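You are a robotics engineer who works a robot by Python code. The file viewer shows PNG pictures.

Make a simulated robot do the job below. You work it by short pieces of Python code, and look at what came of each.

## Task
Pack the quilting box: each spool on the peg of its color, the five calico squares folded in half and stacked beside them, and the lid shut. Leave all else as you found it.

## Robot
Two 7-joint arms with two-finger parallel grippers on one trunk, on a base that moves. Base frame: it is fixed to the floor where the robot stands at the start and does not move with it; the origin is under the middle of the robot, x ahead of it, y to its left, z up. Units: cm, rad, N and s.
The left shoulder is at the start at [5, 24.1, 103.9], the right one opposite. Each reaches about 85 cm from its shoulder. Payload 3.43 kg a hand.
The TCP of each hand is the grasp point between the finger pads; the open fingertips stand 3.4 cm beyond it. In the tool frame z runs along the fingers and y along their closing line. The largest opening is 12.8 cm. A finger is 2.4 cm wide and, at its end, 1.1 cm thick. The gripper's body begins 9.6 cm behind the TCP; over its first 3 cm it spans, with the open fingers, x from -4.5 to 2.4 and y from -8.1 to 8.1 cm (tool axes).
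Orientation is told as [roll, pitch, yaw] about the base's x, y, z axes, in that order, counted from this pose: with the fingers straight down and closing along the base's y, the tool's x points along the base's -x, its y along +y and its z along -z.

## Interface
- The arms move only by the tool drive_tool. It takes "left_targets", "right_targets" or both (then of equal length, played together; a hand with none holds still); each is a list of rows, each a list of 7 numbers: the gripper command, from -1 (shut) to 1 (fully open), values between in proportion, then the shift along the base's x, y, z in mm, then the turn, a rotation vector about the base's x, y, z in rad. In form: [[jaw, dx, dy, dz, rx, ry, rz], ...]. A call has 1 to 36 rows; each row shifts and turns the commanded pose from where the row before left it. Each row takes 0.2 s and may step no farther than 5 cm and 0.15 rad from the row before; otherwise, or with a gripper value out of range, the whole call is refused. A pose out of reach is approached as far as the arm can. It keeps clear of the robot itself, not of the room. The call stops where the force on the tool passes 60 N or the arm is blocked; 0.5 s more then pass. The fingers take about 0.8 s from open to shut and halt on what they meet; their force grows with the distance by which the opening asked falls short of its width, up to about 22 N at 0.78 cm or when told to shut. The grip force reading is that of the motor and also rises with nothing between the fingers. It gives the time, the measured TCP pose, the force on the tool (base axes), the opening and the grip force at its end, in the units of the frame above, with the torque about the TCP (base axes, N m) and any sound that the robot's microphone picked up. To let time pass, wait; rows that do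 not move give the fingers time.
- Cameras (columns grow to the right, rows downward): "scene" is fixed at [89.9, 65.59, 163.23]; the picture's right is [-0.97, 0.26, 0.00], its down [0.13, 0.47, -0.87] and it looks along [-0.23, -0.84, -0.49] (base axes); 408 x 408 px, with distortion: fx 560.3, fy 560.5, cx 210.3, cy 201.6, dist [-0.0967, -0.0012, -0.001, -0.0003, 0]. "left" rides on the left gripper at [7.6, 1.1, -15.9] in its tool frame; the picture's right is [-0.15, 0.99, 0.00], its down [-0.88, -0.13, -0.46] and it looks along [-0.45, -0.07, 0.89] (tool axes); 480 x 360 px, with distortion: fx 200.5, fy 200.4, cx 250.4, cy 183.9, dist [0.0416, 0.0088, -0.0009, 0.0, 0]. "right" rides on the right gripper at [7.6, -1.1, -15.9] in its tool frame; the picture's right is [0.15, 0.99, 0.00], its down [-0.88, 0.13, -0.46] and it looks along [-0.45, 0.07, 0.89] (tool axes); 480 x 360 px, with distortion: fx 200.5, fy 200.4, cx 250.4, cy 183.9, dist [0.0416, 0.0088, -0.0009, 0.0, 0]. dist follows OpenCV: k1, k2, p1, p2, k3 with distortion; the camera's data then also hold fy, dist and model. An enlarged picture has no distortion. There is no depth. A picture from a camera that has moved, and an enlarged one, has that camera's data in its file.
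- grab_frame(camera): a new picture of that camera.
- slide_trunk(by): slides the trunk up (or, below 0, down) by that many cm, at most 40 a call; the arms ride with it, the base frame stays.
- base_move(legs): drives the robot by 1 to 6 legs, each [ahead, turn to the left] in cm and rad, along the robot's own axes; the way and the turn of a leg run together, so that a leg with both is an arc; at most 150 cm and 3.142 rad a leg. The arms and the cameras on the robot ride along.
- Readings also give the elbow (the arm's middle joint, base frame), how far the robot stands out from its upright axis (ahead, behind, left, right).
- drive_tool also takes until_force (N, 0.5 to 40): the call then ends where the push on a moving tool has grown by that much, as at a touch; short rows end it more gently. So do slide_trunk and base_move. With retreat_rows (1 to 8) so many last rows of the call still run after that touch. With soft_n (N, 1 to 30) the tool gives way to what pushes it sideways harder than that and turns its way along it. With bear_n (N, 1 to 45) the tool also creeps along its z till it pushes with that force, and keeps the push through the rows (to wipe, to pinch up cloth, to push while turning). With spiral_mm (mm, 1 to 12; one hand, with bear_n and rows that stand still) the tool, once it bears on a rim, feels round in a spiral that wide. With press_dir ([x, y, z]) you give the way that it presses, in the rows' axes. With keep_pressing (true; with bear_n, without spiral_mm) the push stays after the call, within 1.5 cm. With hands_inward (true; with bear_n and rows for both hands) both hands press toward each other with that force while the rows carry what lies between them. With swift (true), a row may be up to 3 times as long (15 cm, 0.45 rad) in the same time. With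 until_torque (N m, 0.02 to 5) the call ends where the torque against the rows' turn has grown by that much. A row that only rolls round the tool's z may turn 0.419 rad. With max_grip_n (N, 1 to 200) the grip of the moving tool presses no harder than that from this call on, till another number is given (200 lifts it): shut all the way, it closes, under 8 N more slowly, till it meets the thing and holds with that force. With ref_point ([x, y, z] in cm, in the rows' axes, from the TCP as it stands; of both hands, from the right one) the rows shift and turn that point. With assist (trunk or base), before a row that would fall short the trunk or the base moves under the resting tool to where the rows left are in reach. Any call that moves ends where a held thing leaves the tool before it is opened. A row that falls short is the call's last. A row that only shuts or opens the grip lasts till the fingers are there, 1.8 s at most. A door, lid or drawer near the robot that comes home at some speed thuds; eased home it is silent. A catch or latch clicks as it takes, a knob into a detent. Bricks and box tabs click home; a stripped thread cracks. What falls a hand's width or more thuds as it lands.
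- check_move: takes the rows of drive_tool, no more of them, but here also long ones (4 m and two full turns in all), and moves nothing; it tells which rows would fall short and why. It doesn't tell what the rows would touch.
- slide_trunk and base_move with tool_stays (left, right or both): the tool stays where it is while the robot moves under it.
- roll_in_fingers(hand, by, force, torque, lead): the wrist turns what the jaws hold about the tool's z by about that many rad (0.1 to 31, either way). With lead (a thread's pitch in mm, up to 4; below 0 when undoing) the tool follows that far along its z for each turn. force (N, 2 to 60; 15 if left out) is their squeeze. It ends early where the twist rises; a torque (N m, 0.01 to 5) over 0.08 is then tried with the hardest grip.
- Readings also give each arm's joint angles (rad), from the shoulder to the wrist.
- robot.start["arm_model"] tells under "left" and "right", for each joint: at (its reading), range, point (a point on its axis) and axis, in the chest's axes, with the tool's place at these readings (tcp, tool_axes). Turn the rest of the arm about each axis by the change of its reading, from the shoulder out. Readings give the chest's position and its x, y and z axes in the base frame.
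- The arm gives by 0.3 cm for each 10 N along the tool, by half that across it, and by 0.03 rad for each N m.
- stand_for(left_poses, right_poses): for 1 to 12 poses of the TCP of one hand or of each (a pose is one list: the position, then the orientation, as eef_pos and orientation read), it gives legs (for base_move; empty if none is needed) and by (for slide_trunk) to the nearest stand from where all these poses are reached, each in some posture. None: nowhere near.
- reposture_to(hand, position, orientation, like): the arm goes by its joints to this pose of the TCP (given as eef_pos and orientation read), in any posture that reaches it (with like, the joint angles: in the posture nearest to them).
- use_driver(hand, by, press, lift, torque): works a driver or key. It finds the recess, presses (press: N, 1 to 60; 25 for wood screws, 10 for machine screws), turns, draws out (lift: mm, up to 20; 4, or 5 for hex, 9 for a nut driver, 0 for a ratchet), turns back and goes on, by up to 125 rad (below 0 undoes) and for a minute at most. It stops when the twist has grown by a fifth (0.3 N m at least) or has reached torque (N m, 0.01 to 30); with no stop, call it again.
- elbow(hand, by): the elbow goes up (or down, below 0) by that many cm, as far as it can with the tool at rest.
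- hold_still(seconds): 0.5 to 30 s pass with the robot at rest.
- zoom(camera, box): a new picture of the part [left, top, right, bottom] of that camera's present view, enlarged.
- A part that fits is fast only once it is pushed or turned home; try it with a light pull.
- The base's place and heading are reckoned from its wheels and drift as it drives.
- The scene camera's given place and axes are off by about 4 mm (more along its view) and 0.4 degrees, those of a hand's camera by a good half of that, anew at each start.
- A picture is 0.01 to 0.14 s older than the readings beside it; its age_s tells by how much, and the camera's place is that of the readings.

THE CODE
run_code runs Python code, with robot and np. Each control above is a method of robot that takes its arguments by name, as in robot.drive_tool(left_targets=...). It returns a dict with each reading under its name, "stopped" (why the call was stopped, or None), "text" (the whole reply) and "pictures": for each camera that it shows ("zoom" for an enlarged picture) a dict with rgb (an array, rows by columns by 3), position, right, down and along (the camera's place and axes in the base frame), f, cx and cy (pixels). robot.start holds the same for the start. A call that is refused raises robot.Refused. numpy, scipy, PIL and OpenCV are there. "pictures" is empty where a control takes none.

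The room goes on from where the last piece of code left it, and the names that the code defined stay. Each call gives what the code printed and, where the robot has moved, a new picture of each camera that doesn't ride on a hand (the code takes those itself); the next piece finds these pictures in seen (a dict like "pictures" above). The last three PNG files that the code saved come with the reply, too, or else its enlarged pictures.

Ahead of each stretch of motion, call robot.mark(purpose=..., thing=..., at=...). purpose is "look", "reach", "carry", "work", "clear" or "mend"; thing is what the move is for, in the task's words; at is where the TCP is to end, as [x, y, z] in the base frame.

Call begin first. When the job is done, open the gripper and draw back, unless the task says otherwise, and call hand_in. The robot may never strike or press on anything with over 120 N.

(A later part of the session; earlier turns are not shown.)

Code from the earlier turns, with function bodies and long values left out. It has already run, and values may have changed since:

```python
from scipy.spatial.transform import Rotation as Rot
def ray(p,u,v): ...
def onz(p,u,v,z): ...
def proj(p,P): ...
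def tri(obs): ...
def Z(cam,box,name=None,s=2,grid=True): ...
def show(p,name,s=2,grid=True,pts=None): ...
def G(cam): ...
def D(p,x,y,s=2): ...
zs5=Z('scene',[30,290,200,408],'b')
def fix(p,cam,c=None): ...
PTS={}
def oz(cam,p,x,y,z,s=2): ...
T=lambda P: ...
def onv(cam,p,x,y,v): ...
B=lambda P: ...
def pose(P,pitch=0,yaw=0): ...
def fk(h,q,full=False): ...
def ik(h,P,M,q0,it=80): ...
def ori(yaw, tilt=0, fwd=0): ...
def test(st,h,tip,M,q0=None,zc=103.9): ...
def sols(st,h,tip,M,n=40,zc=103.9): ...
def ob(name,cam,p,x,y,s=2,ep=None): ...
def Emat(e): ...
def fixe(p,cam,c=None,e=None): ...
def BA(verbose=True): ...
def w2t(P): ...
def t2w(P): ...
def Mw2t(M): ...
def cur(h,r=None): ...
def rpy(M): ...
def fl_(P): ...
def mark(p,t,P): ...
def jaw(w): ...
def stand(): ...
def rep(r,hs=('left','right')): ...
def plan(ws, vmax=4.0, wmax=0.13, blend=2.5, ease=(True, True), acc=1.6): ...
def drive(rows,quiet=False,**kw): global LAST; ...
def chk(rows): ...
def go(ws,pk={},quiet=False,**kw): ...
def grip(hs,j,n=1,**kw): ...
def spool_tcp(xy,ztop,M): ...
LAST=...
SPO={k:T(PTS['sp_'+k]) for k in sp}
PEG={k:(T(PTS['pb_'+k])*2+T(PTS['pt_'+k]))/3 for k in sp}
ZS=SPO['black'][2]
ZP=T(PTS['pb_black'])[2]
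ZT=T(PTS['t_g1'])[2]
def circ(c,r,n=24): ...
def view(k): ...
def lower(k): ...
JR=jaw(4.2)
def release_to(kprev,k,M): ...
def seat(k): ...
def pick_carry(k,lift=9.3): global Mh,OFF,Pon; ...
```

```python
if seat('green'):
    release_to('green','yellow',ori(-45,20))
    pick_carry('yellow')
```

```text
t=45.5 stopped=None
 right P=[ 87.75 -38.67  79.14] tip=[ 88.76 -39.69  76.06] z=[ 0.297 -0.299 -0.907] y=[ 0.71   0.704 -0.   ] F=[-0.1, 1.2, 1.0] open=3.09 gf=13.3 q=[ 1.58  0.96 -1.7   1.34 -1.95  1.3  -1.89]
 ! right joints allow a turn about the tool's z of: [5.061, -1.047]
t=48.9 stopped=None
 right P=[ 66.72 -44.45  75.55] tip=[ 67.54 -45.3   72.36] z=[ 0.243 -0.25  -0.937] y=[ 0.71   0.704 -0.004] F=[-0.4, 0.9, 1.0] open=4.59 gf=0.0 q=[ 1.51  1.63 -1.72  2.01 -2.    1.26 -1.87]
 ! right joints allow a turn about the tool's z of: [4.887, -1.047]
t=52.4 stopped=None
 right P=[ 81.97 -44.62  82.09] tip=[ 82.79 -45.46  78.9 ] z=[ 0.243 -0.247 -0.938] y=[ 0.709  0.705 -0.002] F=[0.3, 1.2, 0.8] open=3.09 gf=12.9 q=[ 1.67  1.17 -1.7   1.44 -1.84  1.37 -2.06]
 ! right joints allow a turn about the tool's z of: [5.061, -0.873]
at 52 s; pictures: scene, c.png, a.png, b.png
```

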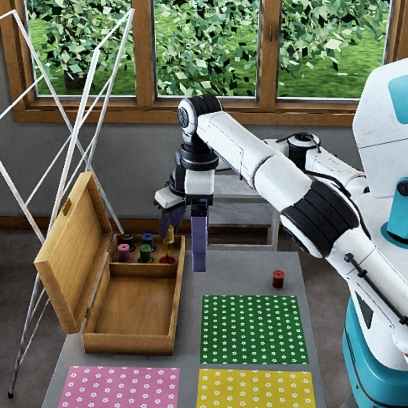

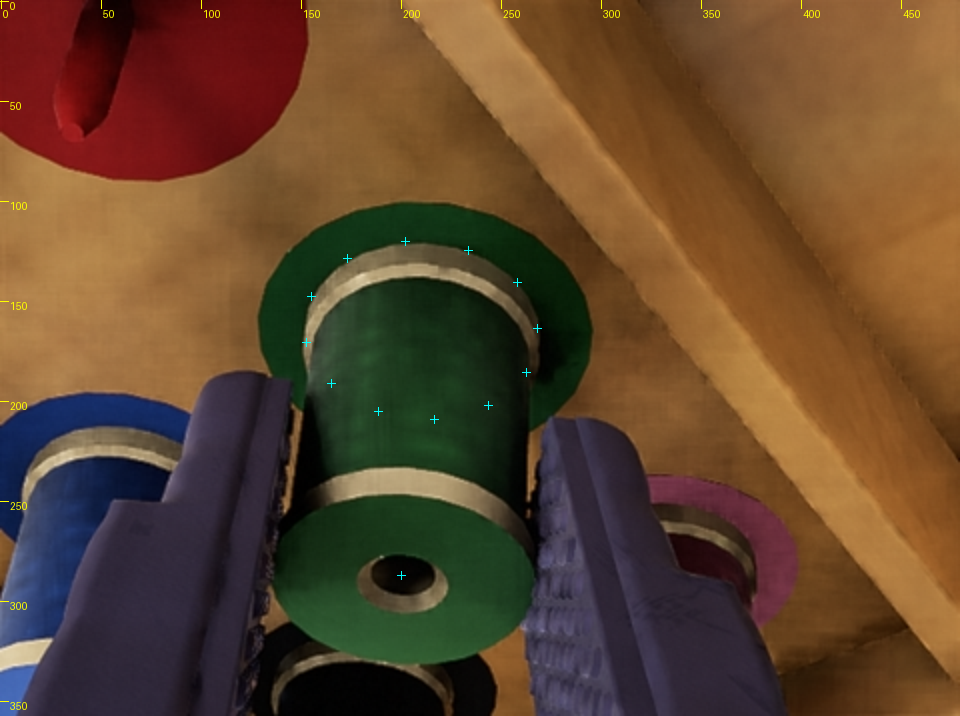

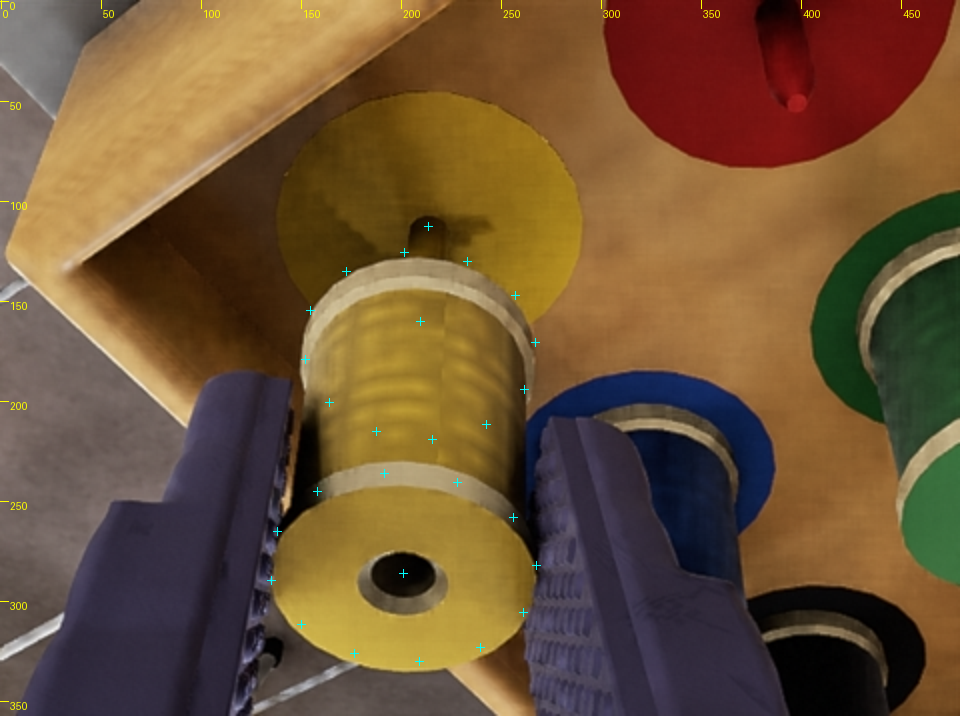

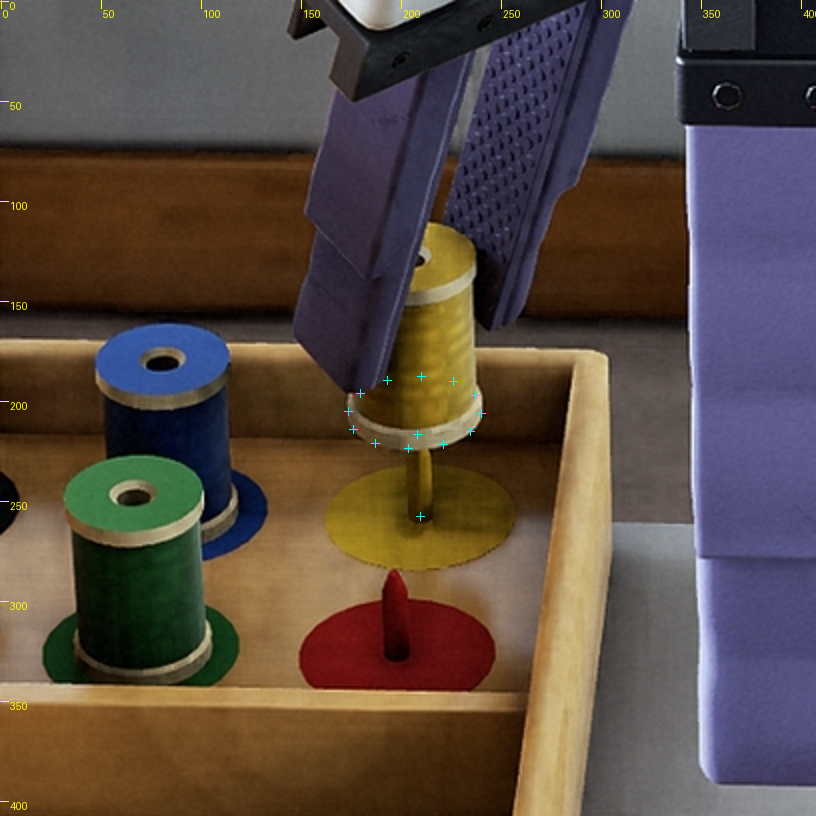

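```python
if seat('yellow'):
    release_to('yellow','red',ori(-45,0))
    pick_carry('red')
```

```text
t=54.1 stopped=None
 right P=[ 81.88 -44.64  79.21] tip=[ 82.71 -45.48  76.02] z=[ 0.242 -0.246 -0.938] y=[ 0.709  0.705 -0.002] F=[-0.3, 0.8, 1.3] open=3.09 gf=12.2 q=[ 1.61  1.17 -1.71  1.43 -1.86  1.31 -2.04]
 ! right joints allow a turn about the tool's z of: [5.061, -0.873]
t=58.2 stopped=None
 right P=[ 51.96 -33.02  75.68] tip=[ 51.94 -33.04  72.28] z=[-0.004 -0.004 -1.   ] y=[ 0.705  0.709 -0.005] F=[-0.7, 0.1, 1.4] open=4.59 gf=0.0 q=[ 1.64  1.87 -1.83  2.41 -1.73  1.46 -1.8 ]
 ! right joints allow a turn about the tool's z of: [4.712, -1.222]
t=62.8 stopped=None
 right P=[ 82.34 -39.29  82.24] tip=[ 82.34 -39.3   78.84] z=[-0.002 -0.005 -1.   ] y=[ 0.705  0.709 -0.005] F=[-0.1, 0.7, 0.8] open=3.12 gf=12.9 q=[ 1.64  0.96 -1.62  1.08 -1.54  1.6  -2.23]
 ! right joints allow a turn about the tool's z of: [5.236, -0.698]
at 63 s; pictures: scene, c.png, a.png, b.png
```

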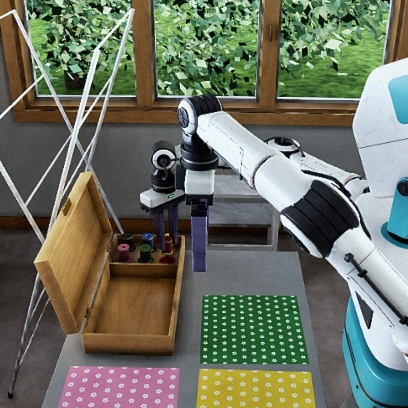

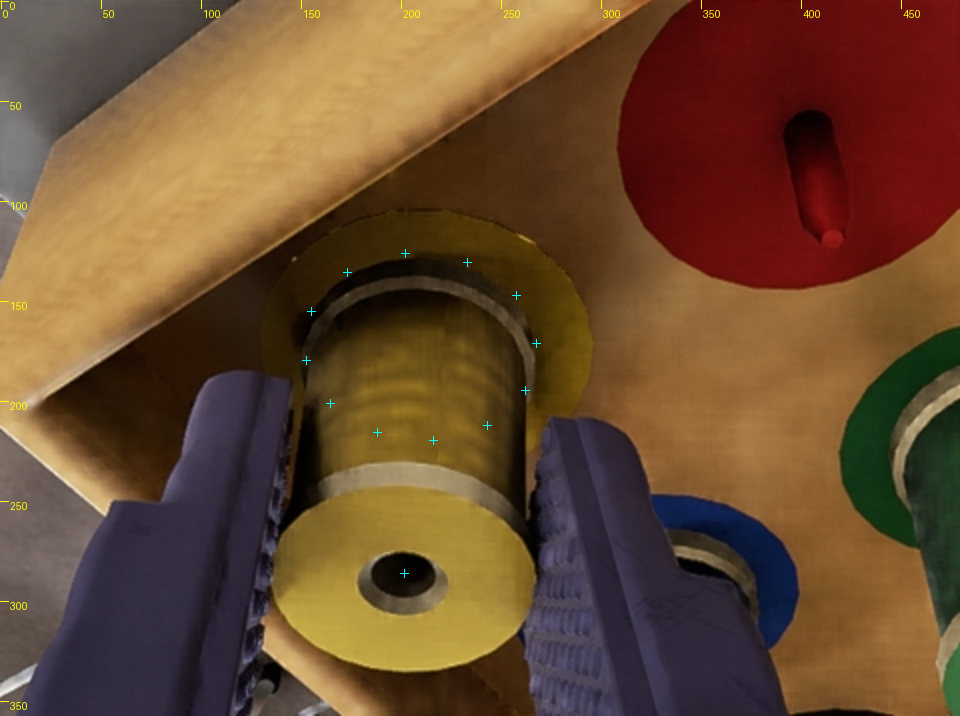

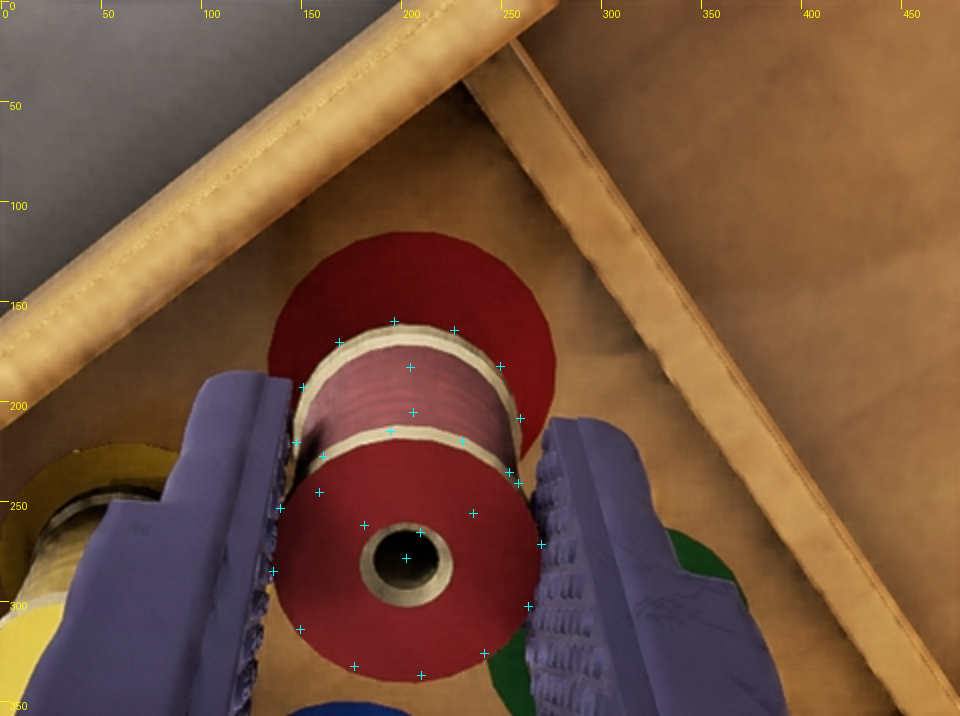

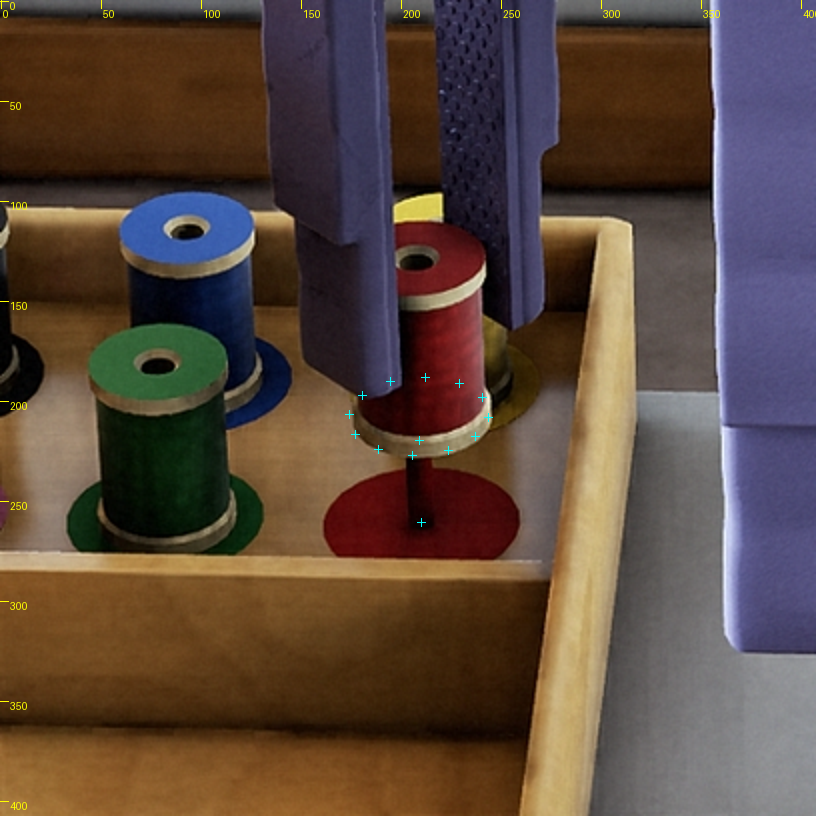

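```python
ok=seat('red');print(ok)
def cloth(c):
    n={'green':'g','yellow':'y','red':'r','pink':'p','blue':'b'}[c]
    Q={i:T(PTS[f't_{n}{i}']) for i in (1,2,3,4) if f't_{n}{i}' in PTS}
    if 2 not in Q: Q[2]=Q[1]+Q[3]-Q[4]
    a=(Q[1]+Q[2])/2;b=(Q[4]+Q[3])/2;d=(b-a)/np.linalg.norm(b-a)
    return (a+b)/2,np.degrees(np.arctan2(-d[0],d[1])),np.linalg.norm(b-a),np.linalg.norm(Q[2]-Q[1])
for c in ['green','yellow','red','pink','blue']: print(c,cloth(c))
HS=9.9
def pair(C,ang,tl,tr,fwd=0,hs=None,j=-1):
    hs=HS if hs is None else hs
    Rz=Rot.from_euler('z',np.radians(ang)).as_matrix();o={}
    for h,s,t in(('left',1,tl),('right',-1,tr)):
        M=Rz@ori(90*s,-t,fwd);tip=np.array(C,float)+Rz@[0,s*hs,0]+[0,0,1.1*abs(np.sin(np.radians(t)))]
        o[h]=(tip-3.4*M[:,2],M,j)
    return o
def seq(*ps): return {h:[p[h] for p in ps] for h in('left','right')}
C,ang,_,_=cloth('green');JP=jaw(5.0)
for t in (4,6,8,10,12):
    a=pair(C+[0,0,12],ang,t,t,j=JP);b=pair(C+[0,0,.4],ang,t,t,j=JP)
    Pl,Ml=cur('left');Pr,Mr=cur('right')
    w0={'left':(Pl+[-1,0,-3],Ml,JP),'right':(Pr+[0,0,6],Mr,JR)}
    rows,_=plan(seq(w0,a,b),vmax=[3,4,2.5]);print(t,len(rows['left']),chk(rows))
```

```text
t=64.5 stopped=None
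 right P=[ 82.37 -39.3   79.29] tip=[ 82.36 -39.32  75.89] z=[-0.002 -0.005 -1.   ] y=[ 0.705  0.709 -0.005] F=[-1.2, 0.8, 2.8] open=3.12 gf=13.4 q=[ 1.58  0.96 -1.63  1.08 -1.55  1.54 -2.23]
 ! right joints allow a turn about the tool's z of: [5.236, -0.698]
True
green (array([ 59.508, -16.563,  70.197]), np.float64(1.060169651771458), np.float64(24.939587832506497), np.float64(24.91017912522535))
yellow (array([59.49 , 10.471, 70.196]), np.float64(-0.9282507279154631), np.float64(25.074092207054452), np.float64(24.933566143793747))
red (array([59.438, 37.602, 70.196]), np.float64(1.9277262594361286), np.float64(25.12295842902981), np.float64(24.965087360329434))
pink (array([88.46 , 10.49 , 70.196]), np.float64(1.061313159364012), np.float64(25.06919197161816), np.float64(24.913882785019645))
blue (array([88.504, 37.632, 70.195]), np.float64(-2.170812079603469), np.float64(25.142273312516572), np.float64(25.04162269178043))
4 21 every row is in reach
6 21 every row is in reach
8 21 every row is in reach
10 21 every row is in reach
12 21 every row is in reach
at 64 s; pictures: scene, c.png
```

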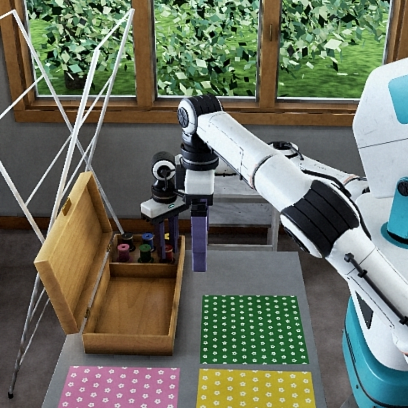

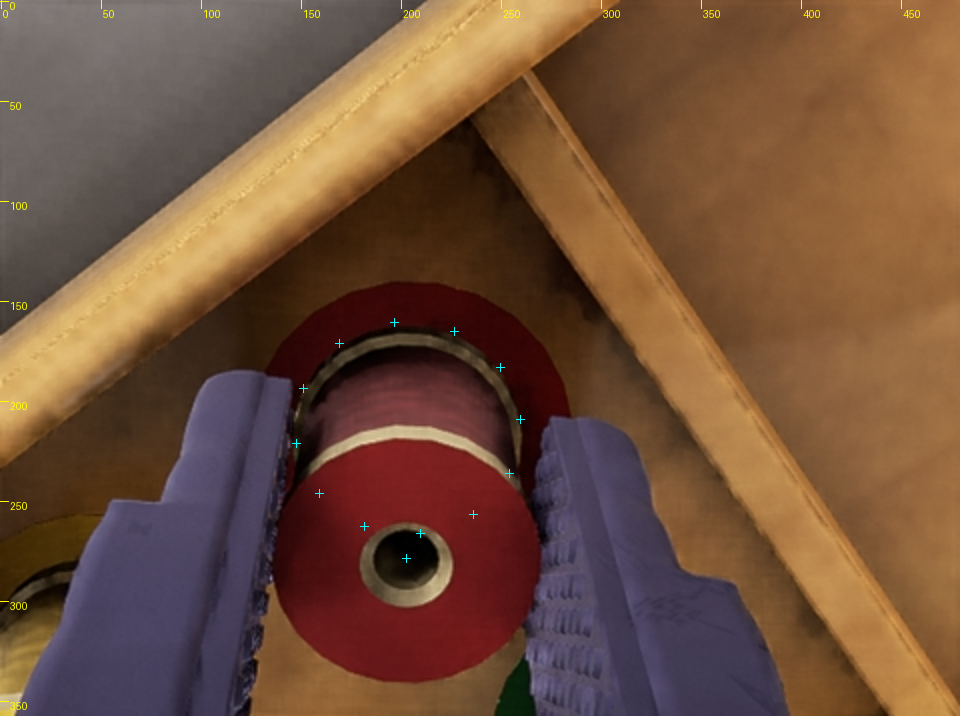

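```python
Pr,Mr=cur('right')
mark('clear','red spool',Pr+[0,0,6])
grip(['right'],JR,quiet=True)
Pl,Ml=cur('left');Pr,Mr=cur('right')
TL=8
a=pair(C+[0,0,9],ang,TL,TL,j=JP);b=pair(C+[0,0,.5],ang,TL,TL,j=JP)
w0={'left':(Pl+[-1,0,-3],Rot.from_euler('z',.25).as_matrix()@Ml,JP),'right':(Pr+[0,0,6],Mr,JR)}
mark('reach','green calico square',b['right'][0])
go(seq(w0,a,b),pk=dict(vmax=[3,4,2.3],blend=1.8))
show(G('left'),'a');show(G('right'),'b');Z('scene',[170,230,330,390],'c')
```

```text
t=70.1 stopped=None
 left P=[59.32 -6.18 74.21] tip=[59.32 -6.64 70.84] z=[-0.001 -0.136 -0.991] y=[-1.    -0.017  0.003] F=[0.6, 2.0, 1.7] open=4.98 gf=0.0 q=[ 1.75 -0.16 -1.92  1.67 -1.45  1.05  0.22]
 right P=[ 59.75 -26.92  74.22] tip=[ 59.73 -26.43  70.85] z=[-0.006  0.142 -0.99 ] y=[ 1.     0.019 -0.003] F=[-0.2, 0.8, 1.5] open=5.01 gf=0.0 q=[ 1.45  1.53 -1.69  2.22 -1.6   1.3  -0.92]
 ! left joints allow a turn about the tool's z of: [3.142, -2.793]
 ! right joints allow a turn about the tool's z of: [3.84, -2.094]
at 70 s; pictures: scene, a.png, b.png, c.png
```

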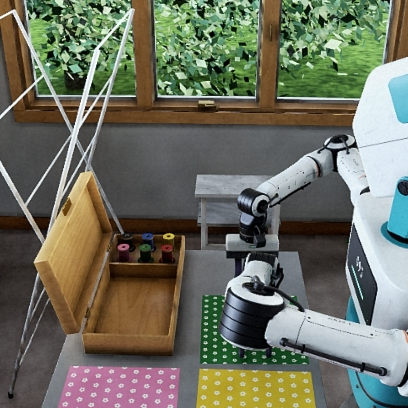

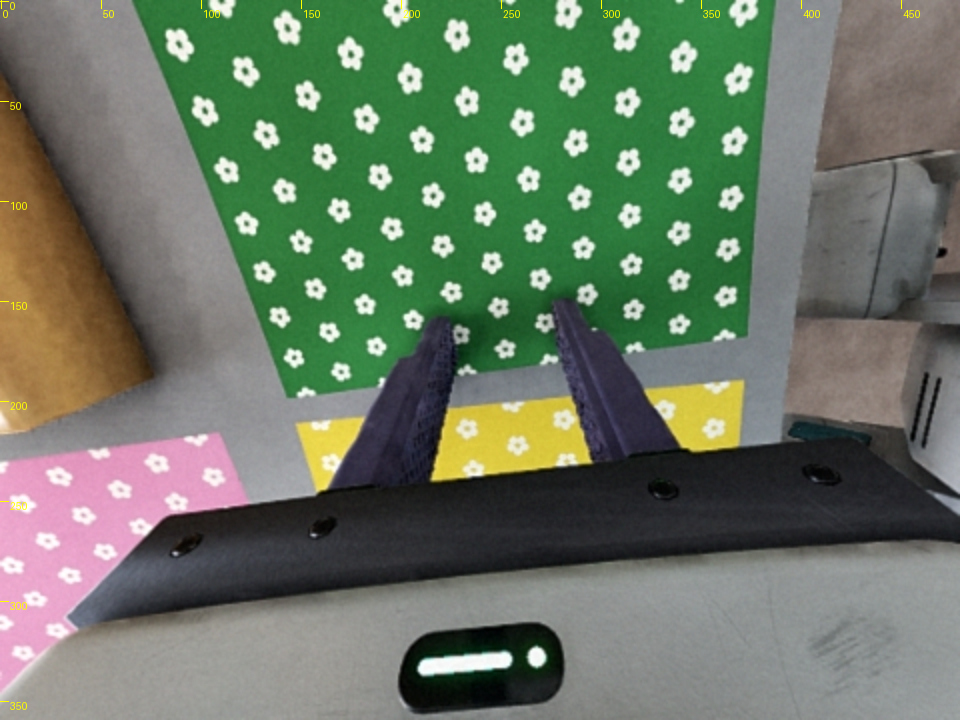

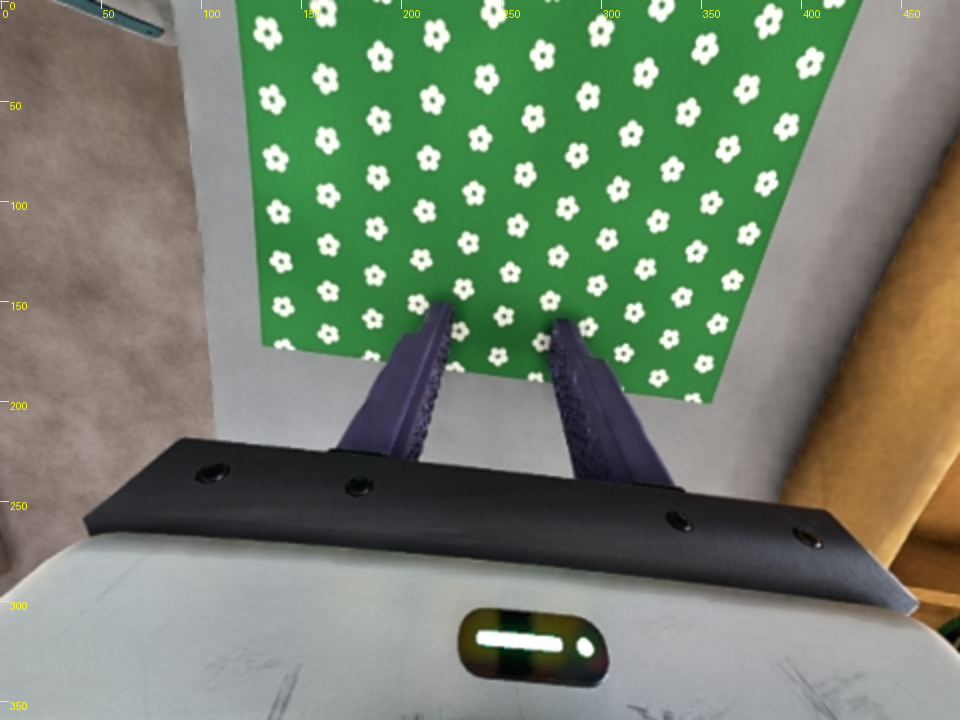

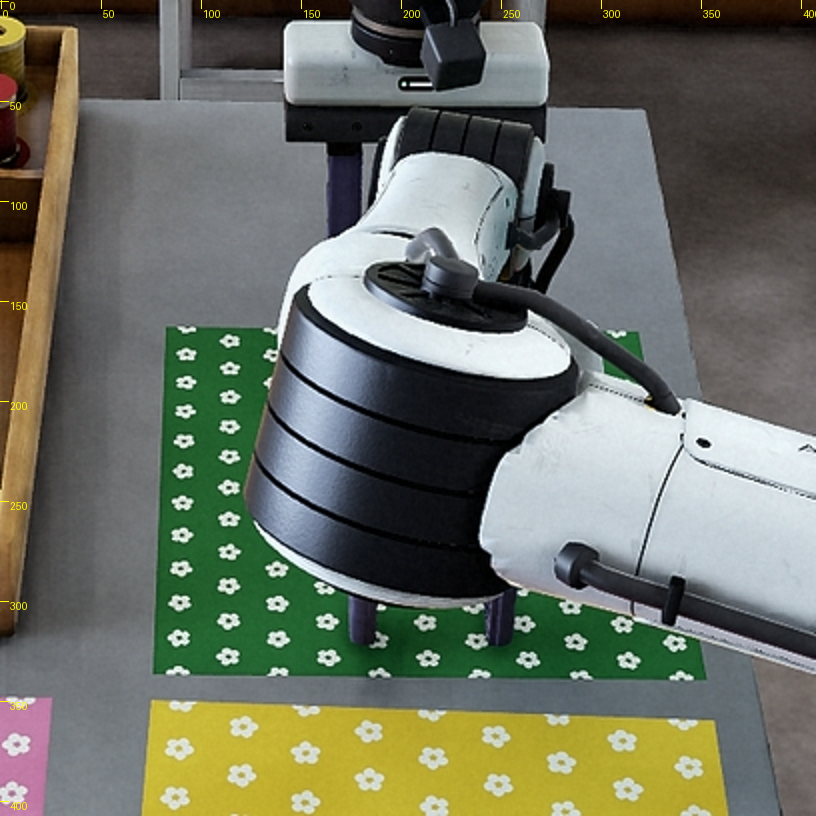

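```python
HH=('left','right')
def both(rows,**kw): return drive({h:rows for h in HH},**kw)
mark('work','green calico square',cur('right')[0]-[0,0,.6])
both([[JP,0,0,-3,0,0,0]]+[[JP,0,0,0,0,0,0]]*3+[[-1,0,0,0,0,0,0]]*2,bear_n=7,max_grip_n=200)
Z('left',[130,60,390,255],'a');Z('right',[110,60,370,255],'b');Z('scene',[170,230,330,390],'c')
```

```text
t=73.5 stopped=None
 left P=[59.3  -6.3  73.63] tip=[59.31 -6.77 70.26] z=[ 0.004 -0.138 -0.99 ] y=[-1.    -0.018 -0.002] F=[0.7, 1.4, 6.5] open=0.18 gf=21.4 q=[ 1.74 -0.16 -1.93  1.67 -1.46  1.04  0.23]
 right P=[ 59.7  -26.73  73.64] tip=[ 59.71 -26.25  70.27] z=[ 0.002  0.143 -0.99 ] y=[1.    0.016 0.004] F=[-0.7, 1.2, 6.5] open=0.18 gf=22.3 q=[ 1.43  1.53 -1.69  2.22 -1.62  1.28 -0.91]
 ! left joints allow a turn about the tool's z of: [3.142, -2.793]
 ! right joints allow a turn about the tool's z of: [3.84, -2.094]
at 74 s; pictures: scene, a.png, b.png, c.png
```

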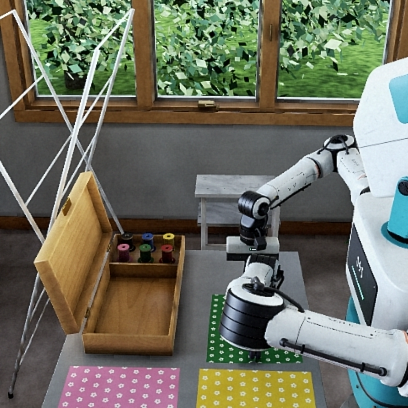

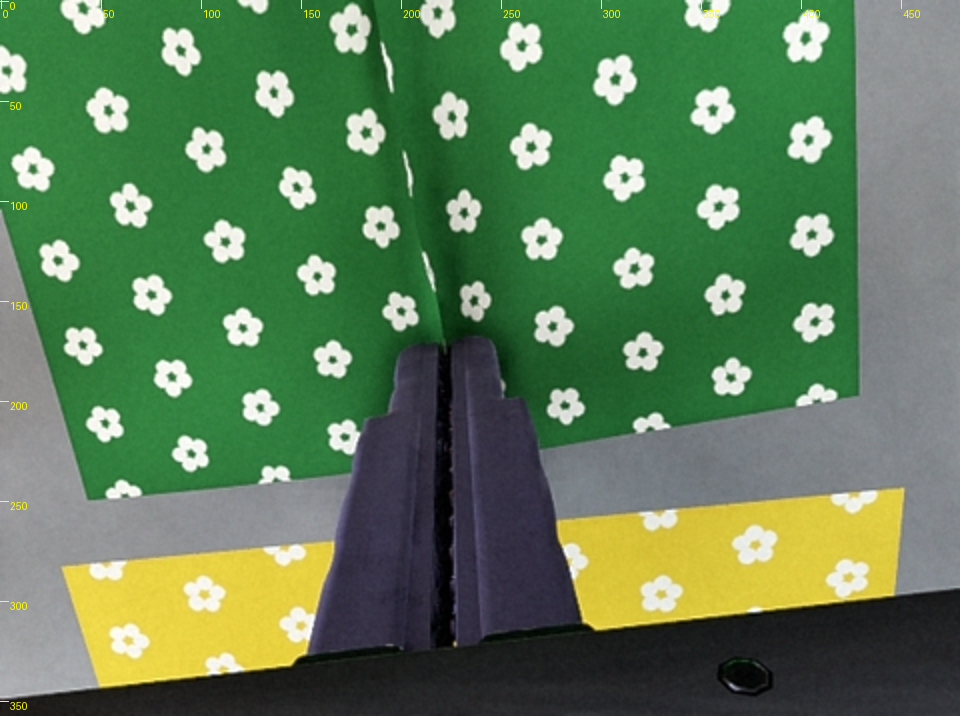

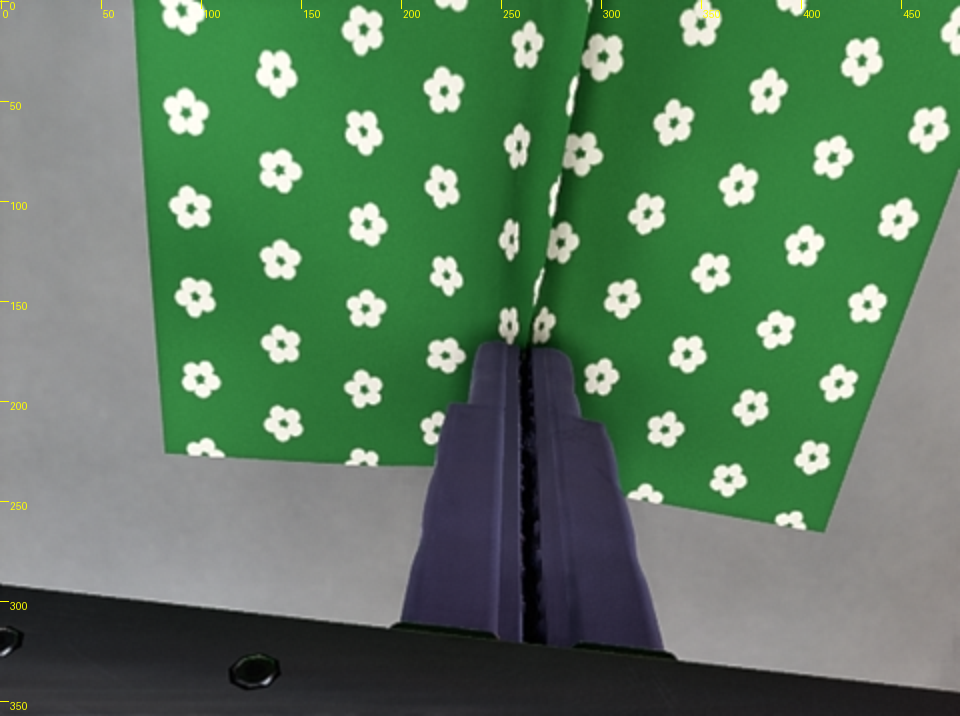

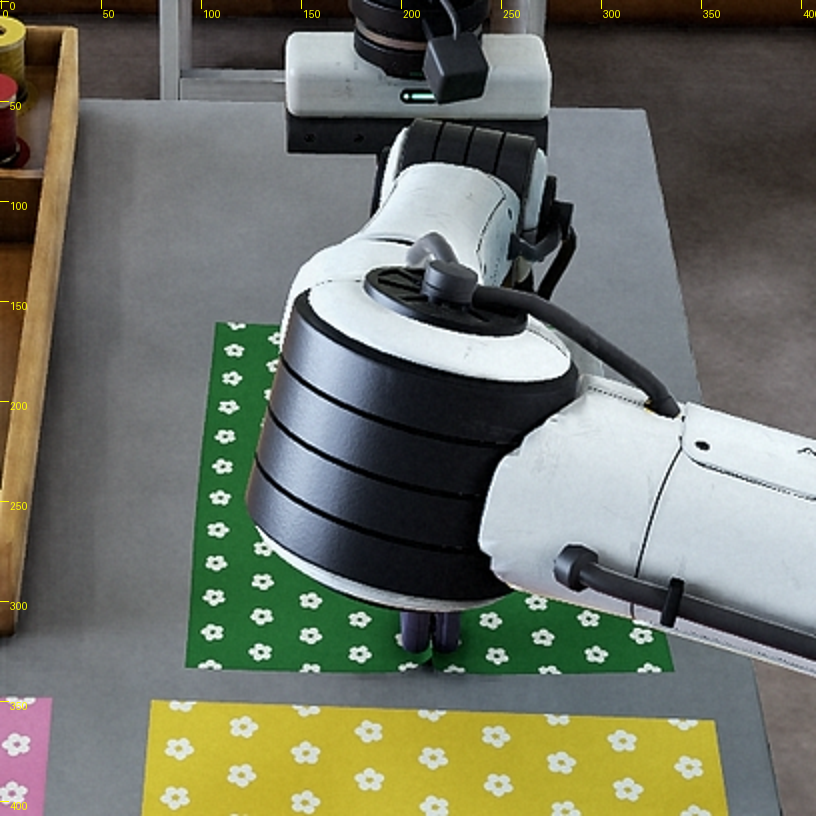

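```python
def ozp(p,cam,x,y,z,s=2): return T(onz(fixe(p,cam),x/s-.5,y/s-.5,z))
pl=robot.zoom(camera='left',box=[130,60,390,255])['pictures']['zoom'];pr=robot.zoom(camera='right',box=[110,60,370,255])['pictures']['zoom']
print(ozp(pl,'left',87,499,ZT),ozp(pl,'left',859,395,ZT),ozp(pr,'right',164,453,ZT),ozp(pr,'right',825,532,ZT))
ZB=T(PTS['b_1'])[2]
for n,xy in {'inBL':(276,422),'inFL':(668,430),'divF':(709,100),'divB':(392,96)}.items(): print(n,T(oz('scene',zs5,*xy,ZB)))
for z in (70.8,71,71.2): print(z,T(oz('scene',zs5,396,156,z)),T(oz('scene',zs5,701,162,z)))
VB=-20.35
def held():
    t=[cur(h)[0]+3.4*cur(h)[1][:,2] for h in HH];return (t[0]+t[1])/2,np.linalg.norm(t[0]-t[1])/2
c0,hs=held();print(c0,hs)
hs=9.8
ws=seq(pair([c0[0],c0[1],83],ang,TL,TL,0,hs),pair([70,-18,89.5],.5,10,TL,12,hs),pair([92,VB,89],0,14,TL,38,hs))
mark('carry','green calico square',ws['right'][-1][0])
go(ws,pk=dict(vmax=[2.2,3,3],blend=2.5,acc=2.5))
show(G('left'),'a');show(G('right'),'b');Z('scene',[50,170,230,370],'c')
```

```text
[70.55  -4.553 70.2  ] [48.231 -4.97  70.2  ] [ 49.968 -29.834  70.2  ] [ 69.687 -29.421  70.2  ]
inBL [97.91  -6.603 76.05 ]
inFL [78.928 -6.635 76.05 ]
divF [ 79.192 -34.012  76.05 ]
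divB [ 97.415 -33.83   76.05 ]
70.8 [ 97.884 -35.18   70.8  ] [ 79.899 -35.16   70.8  ]
71 [ 97.816 -34.911  71.   ] [ 79.87  -34.891  71.   ]
71.2 [ 97.749 -34.642  71.2  ] [ 79.842 -34.622  71.2  ]
[ 59.51  -16.508  70.269] 9.742543990520268
t=78.0 stopped=None
 left P=[89.98 -9.72 91.61] tip=[ 92.01 -10.55  89.01] z=[ 0.596 -0.244 -0.765] y=[-0.789 -0.001 -0.615] F=[-0.7, 3.5, -0.6] open=0.18 gf=22.2 q=[ 1.86 -0.24 -1.84  0.95 -1.69  0.99 -0.33]
 right P=[ 90.   -30.7   91.61] tip=[ 92.06 -30.2   88.95] z=[ 0.605  0.145 -0.783] y=[ 0.791 -0.     0.611] F=[0.6, 1.1, -0.7] open=0.18 gf=22.2 q=[ 1.61  1.13 -1.43  1.54 -1.68  1.09 -1.19]
 ! left joints allow a turn about the tool's z of: [2.618, -3.316]
 ! right joints allow a turn about the tool's z of: [4.189, -1.745]
at 79 s; pictures: scene, a.png, b.png, c.png
```

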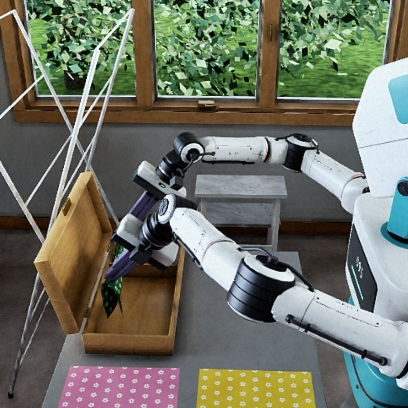

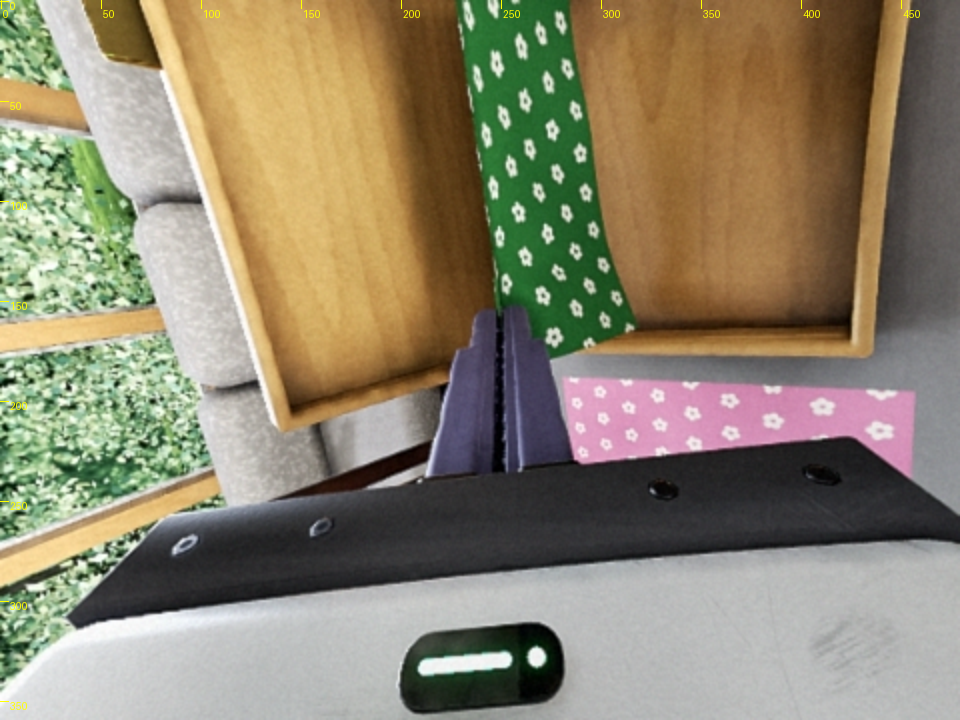

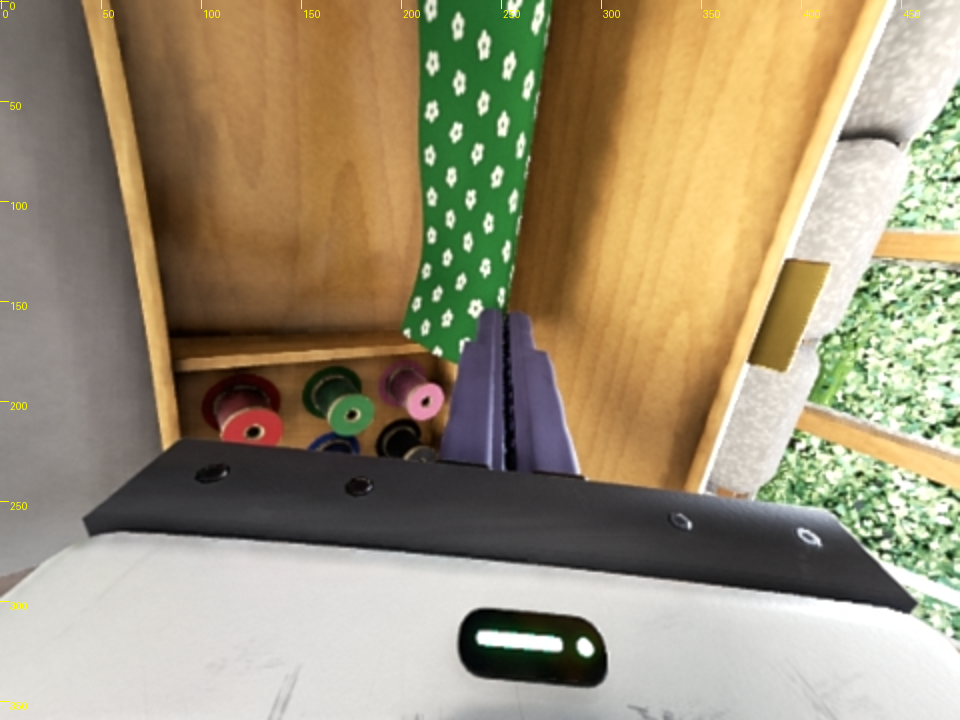

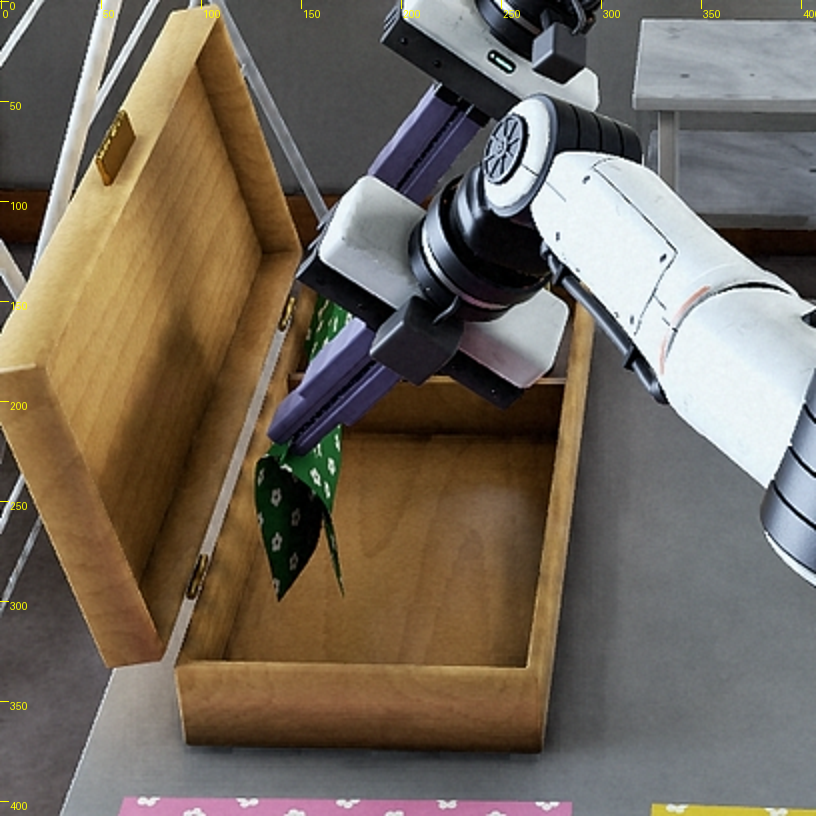

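```python
pl=G('left');pr=G('right');ps=Z('scene',[50,170,230,370])
X,e=tri([D(fixe(pl,'left'),636,328),D(fixe(ps,'scene'),344,597)]);print(T(X),e)
print('far corner',[onv('scene',ps,279,601,v) for v in(-7,-8,-9)])
print('right near',[ozp(pr,'right',402,334,z) for z in (77,78,79)])
Z('scene',[90,250,150,325],'a');Z('left',[220,60,380,200],'b');Z('right',[150,60,310,200],'c')
```

```text
[89.323 -8.629 79.102] [0.035 0.035]
far corner [array([92.629, -7.   , 80.135]), array([92.898, -8.   , 79.271]), array([93.168, -9.   , 78.406])]
right near [array([ 92.383, -33.811,  77.   ]), array([ 91.88 , -33.502,  78.   ]), array([ 91.378, -33.193,  79.   ])]
at 79 s; pictures: a.png, b.png, c.png
```

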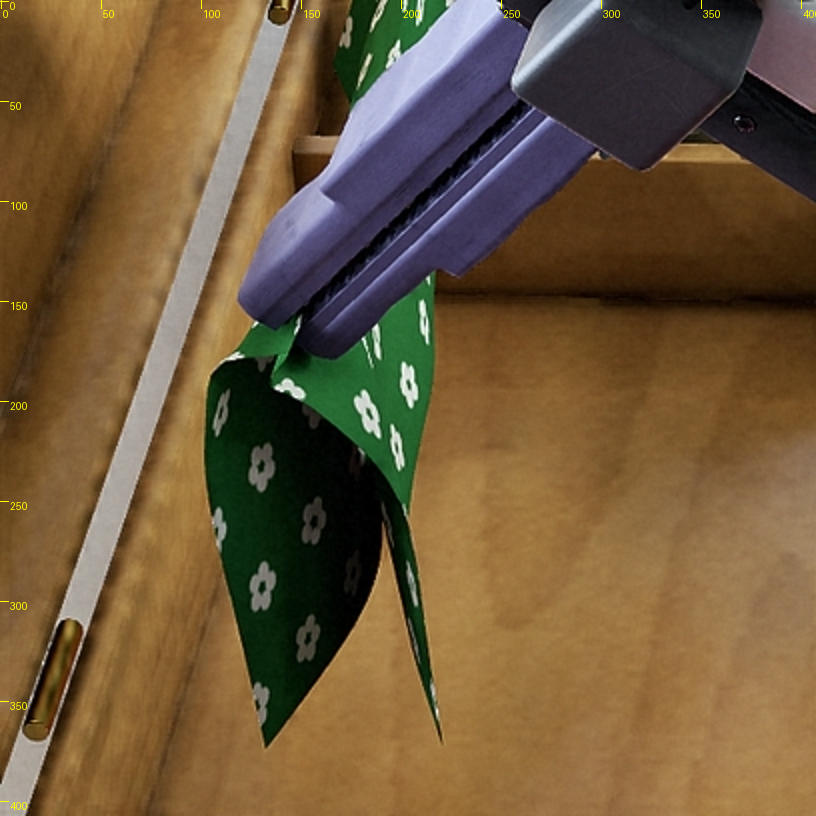

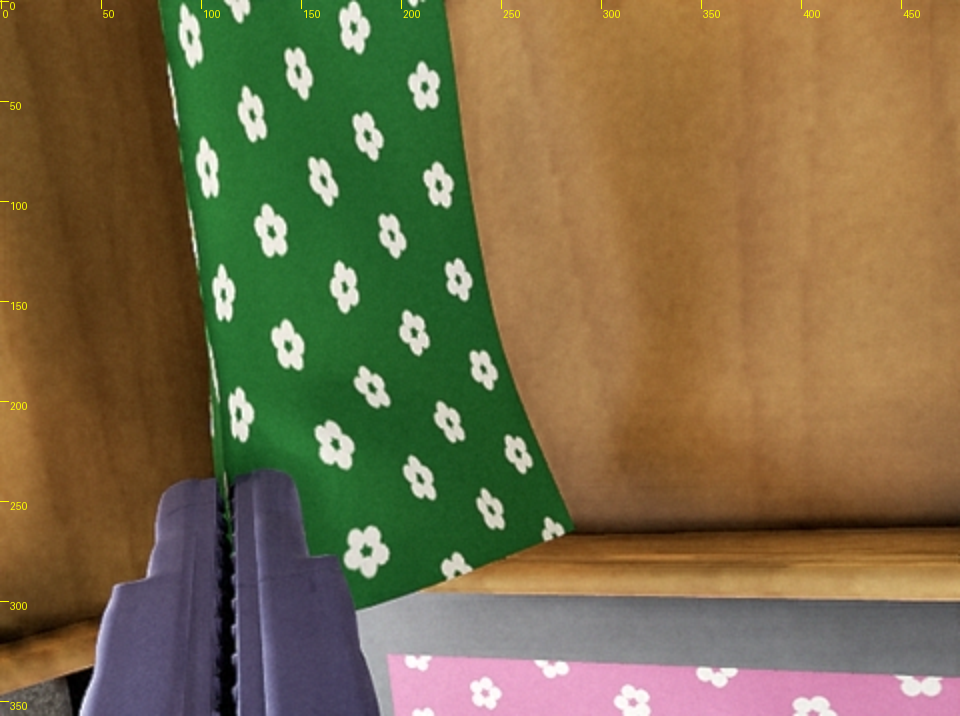

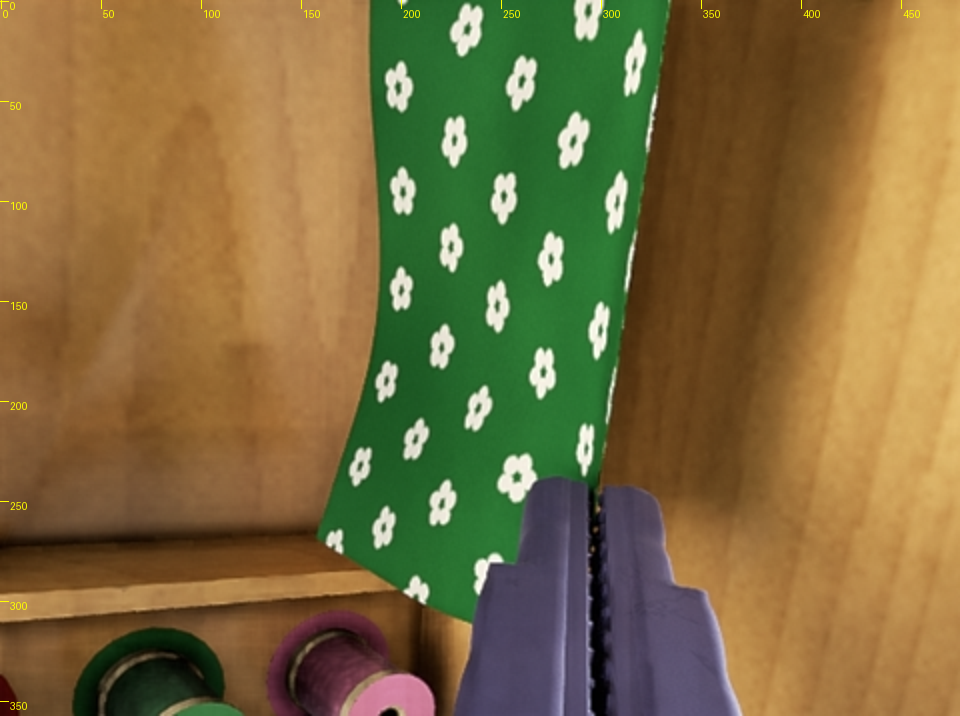

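```python
def lay_ws(vb,zf,hs=9.8,tl=14,tr=TL,uend=84.6):
    return [pair([94.6,vb,zf+13],0,tl,tr,40,hs),pair([96.3,vb,zf+10.2],0,tl,tr,40,hs),pair([93,vb,zf+9.1],0,tl,tr,38,hs),pair([89.5,vb,zf+7.1],0,tl,tr,35,hs),pair([86.4,vb,zf+4.2],0,12,tr,30,hs),pair([uend,vb,zf+1.4],0,12,tr,27,hs)]
ws=seq(*lay_ws(-20.0,71.0))
mark('work','green calico square',ws['right'][-1][0])
go(ws,pk=dict(vmax=[1.8,1.3,1.3,1.3,1.3,1.2],blend=1.2,acc=2))
show(G('left'),'a');show(G('right'),'b');Z('scene',[60,240,200,370],'c')
```

```text
t=83.6 stopped=None
 left P=[83.01 -9.49 75.63] tip=[ 84.51 -10.2   72.66] z=[ 0.441 -0.21  -0.872] y=[-0.892  0.003 -0.452] F=[2.2, 2.1, -0.2] open=0.18 gf=22.1 q=[ 1.67 -0.25 -2.    1.1  -1.74  0.92 -0.12]
 right P=[ 83.04 -30.26  75.55] tip=[ 84.58 -29.81  72.55] z=[ 0.452  0.134 -0.882] y=[ 0.89  -0.001  0.456] F=[0.8, 0.6, 0.8] open=0.18 gf=22.2 q=[ 1.38  1.22 -1.57  1.69 -1.77  0.92 -1.08]
 ! left joints allow a turn about the tool's z of: [2.793, -3.491]
 ! right joints allow a turn about the tool's z of: [4.014, -1.92]
at 84 s; pictures: scene, a.png, b.png, c.png
```

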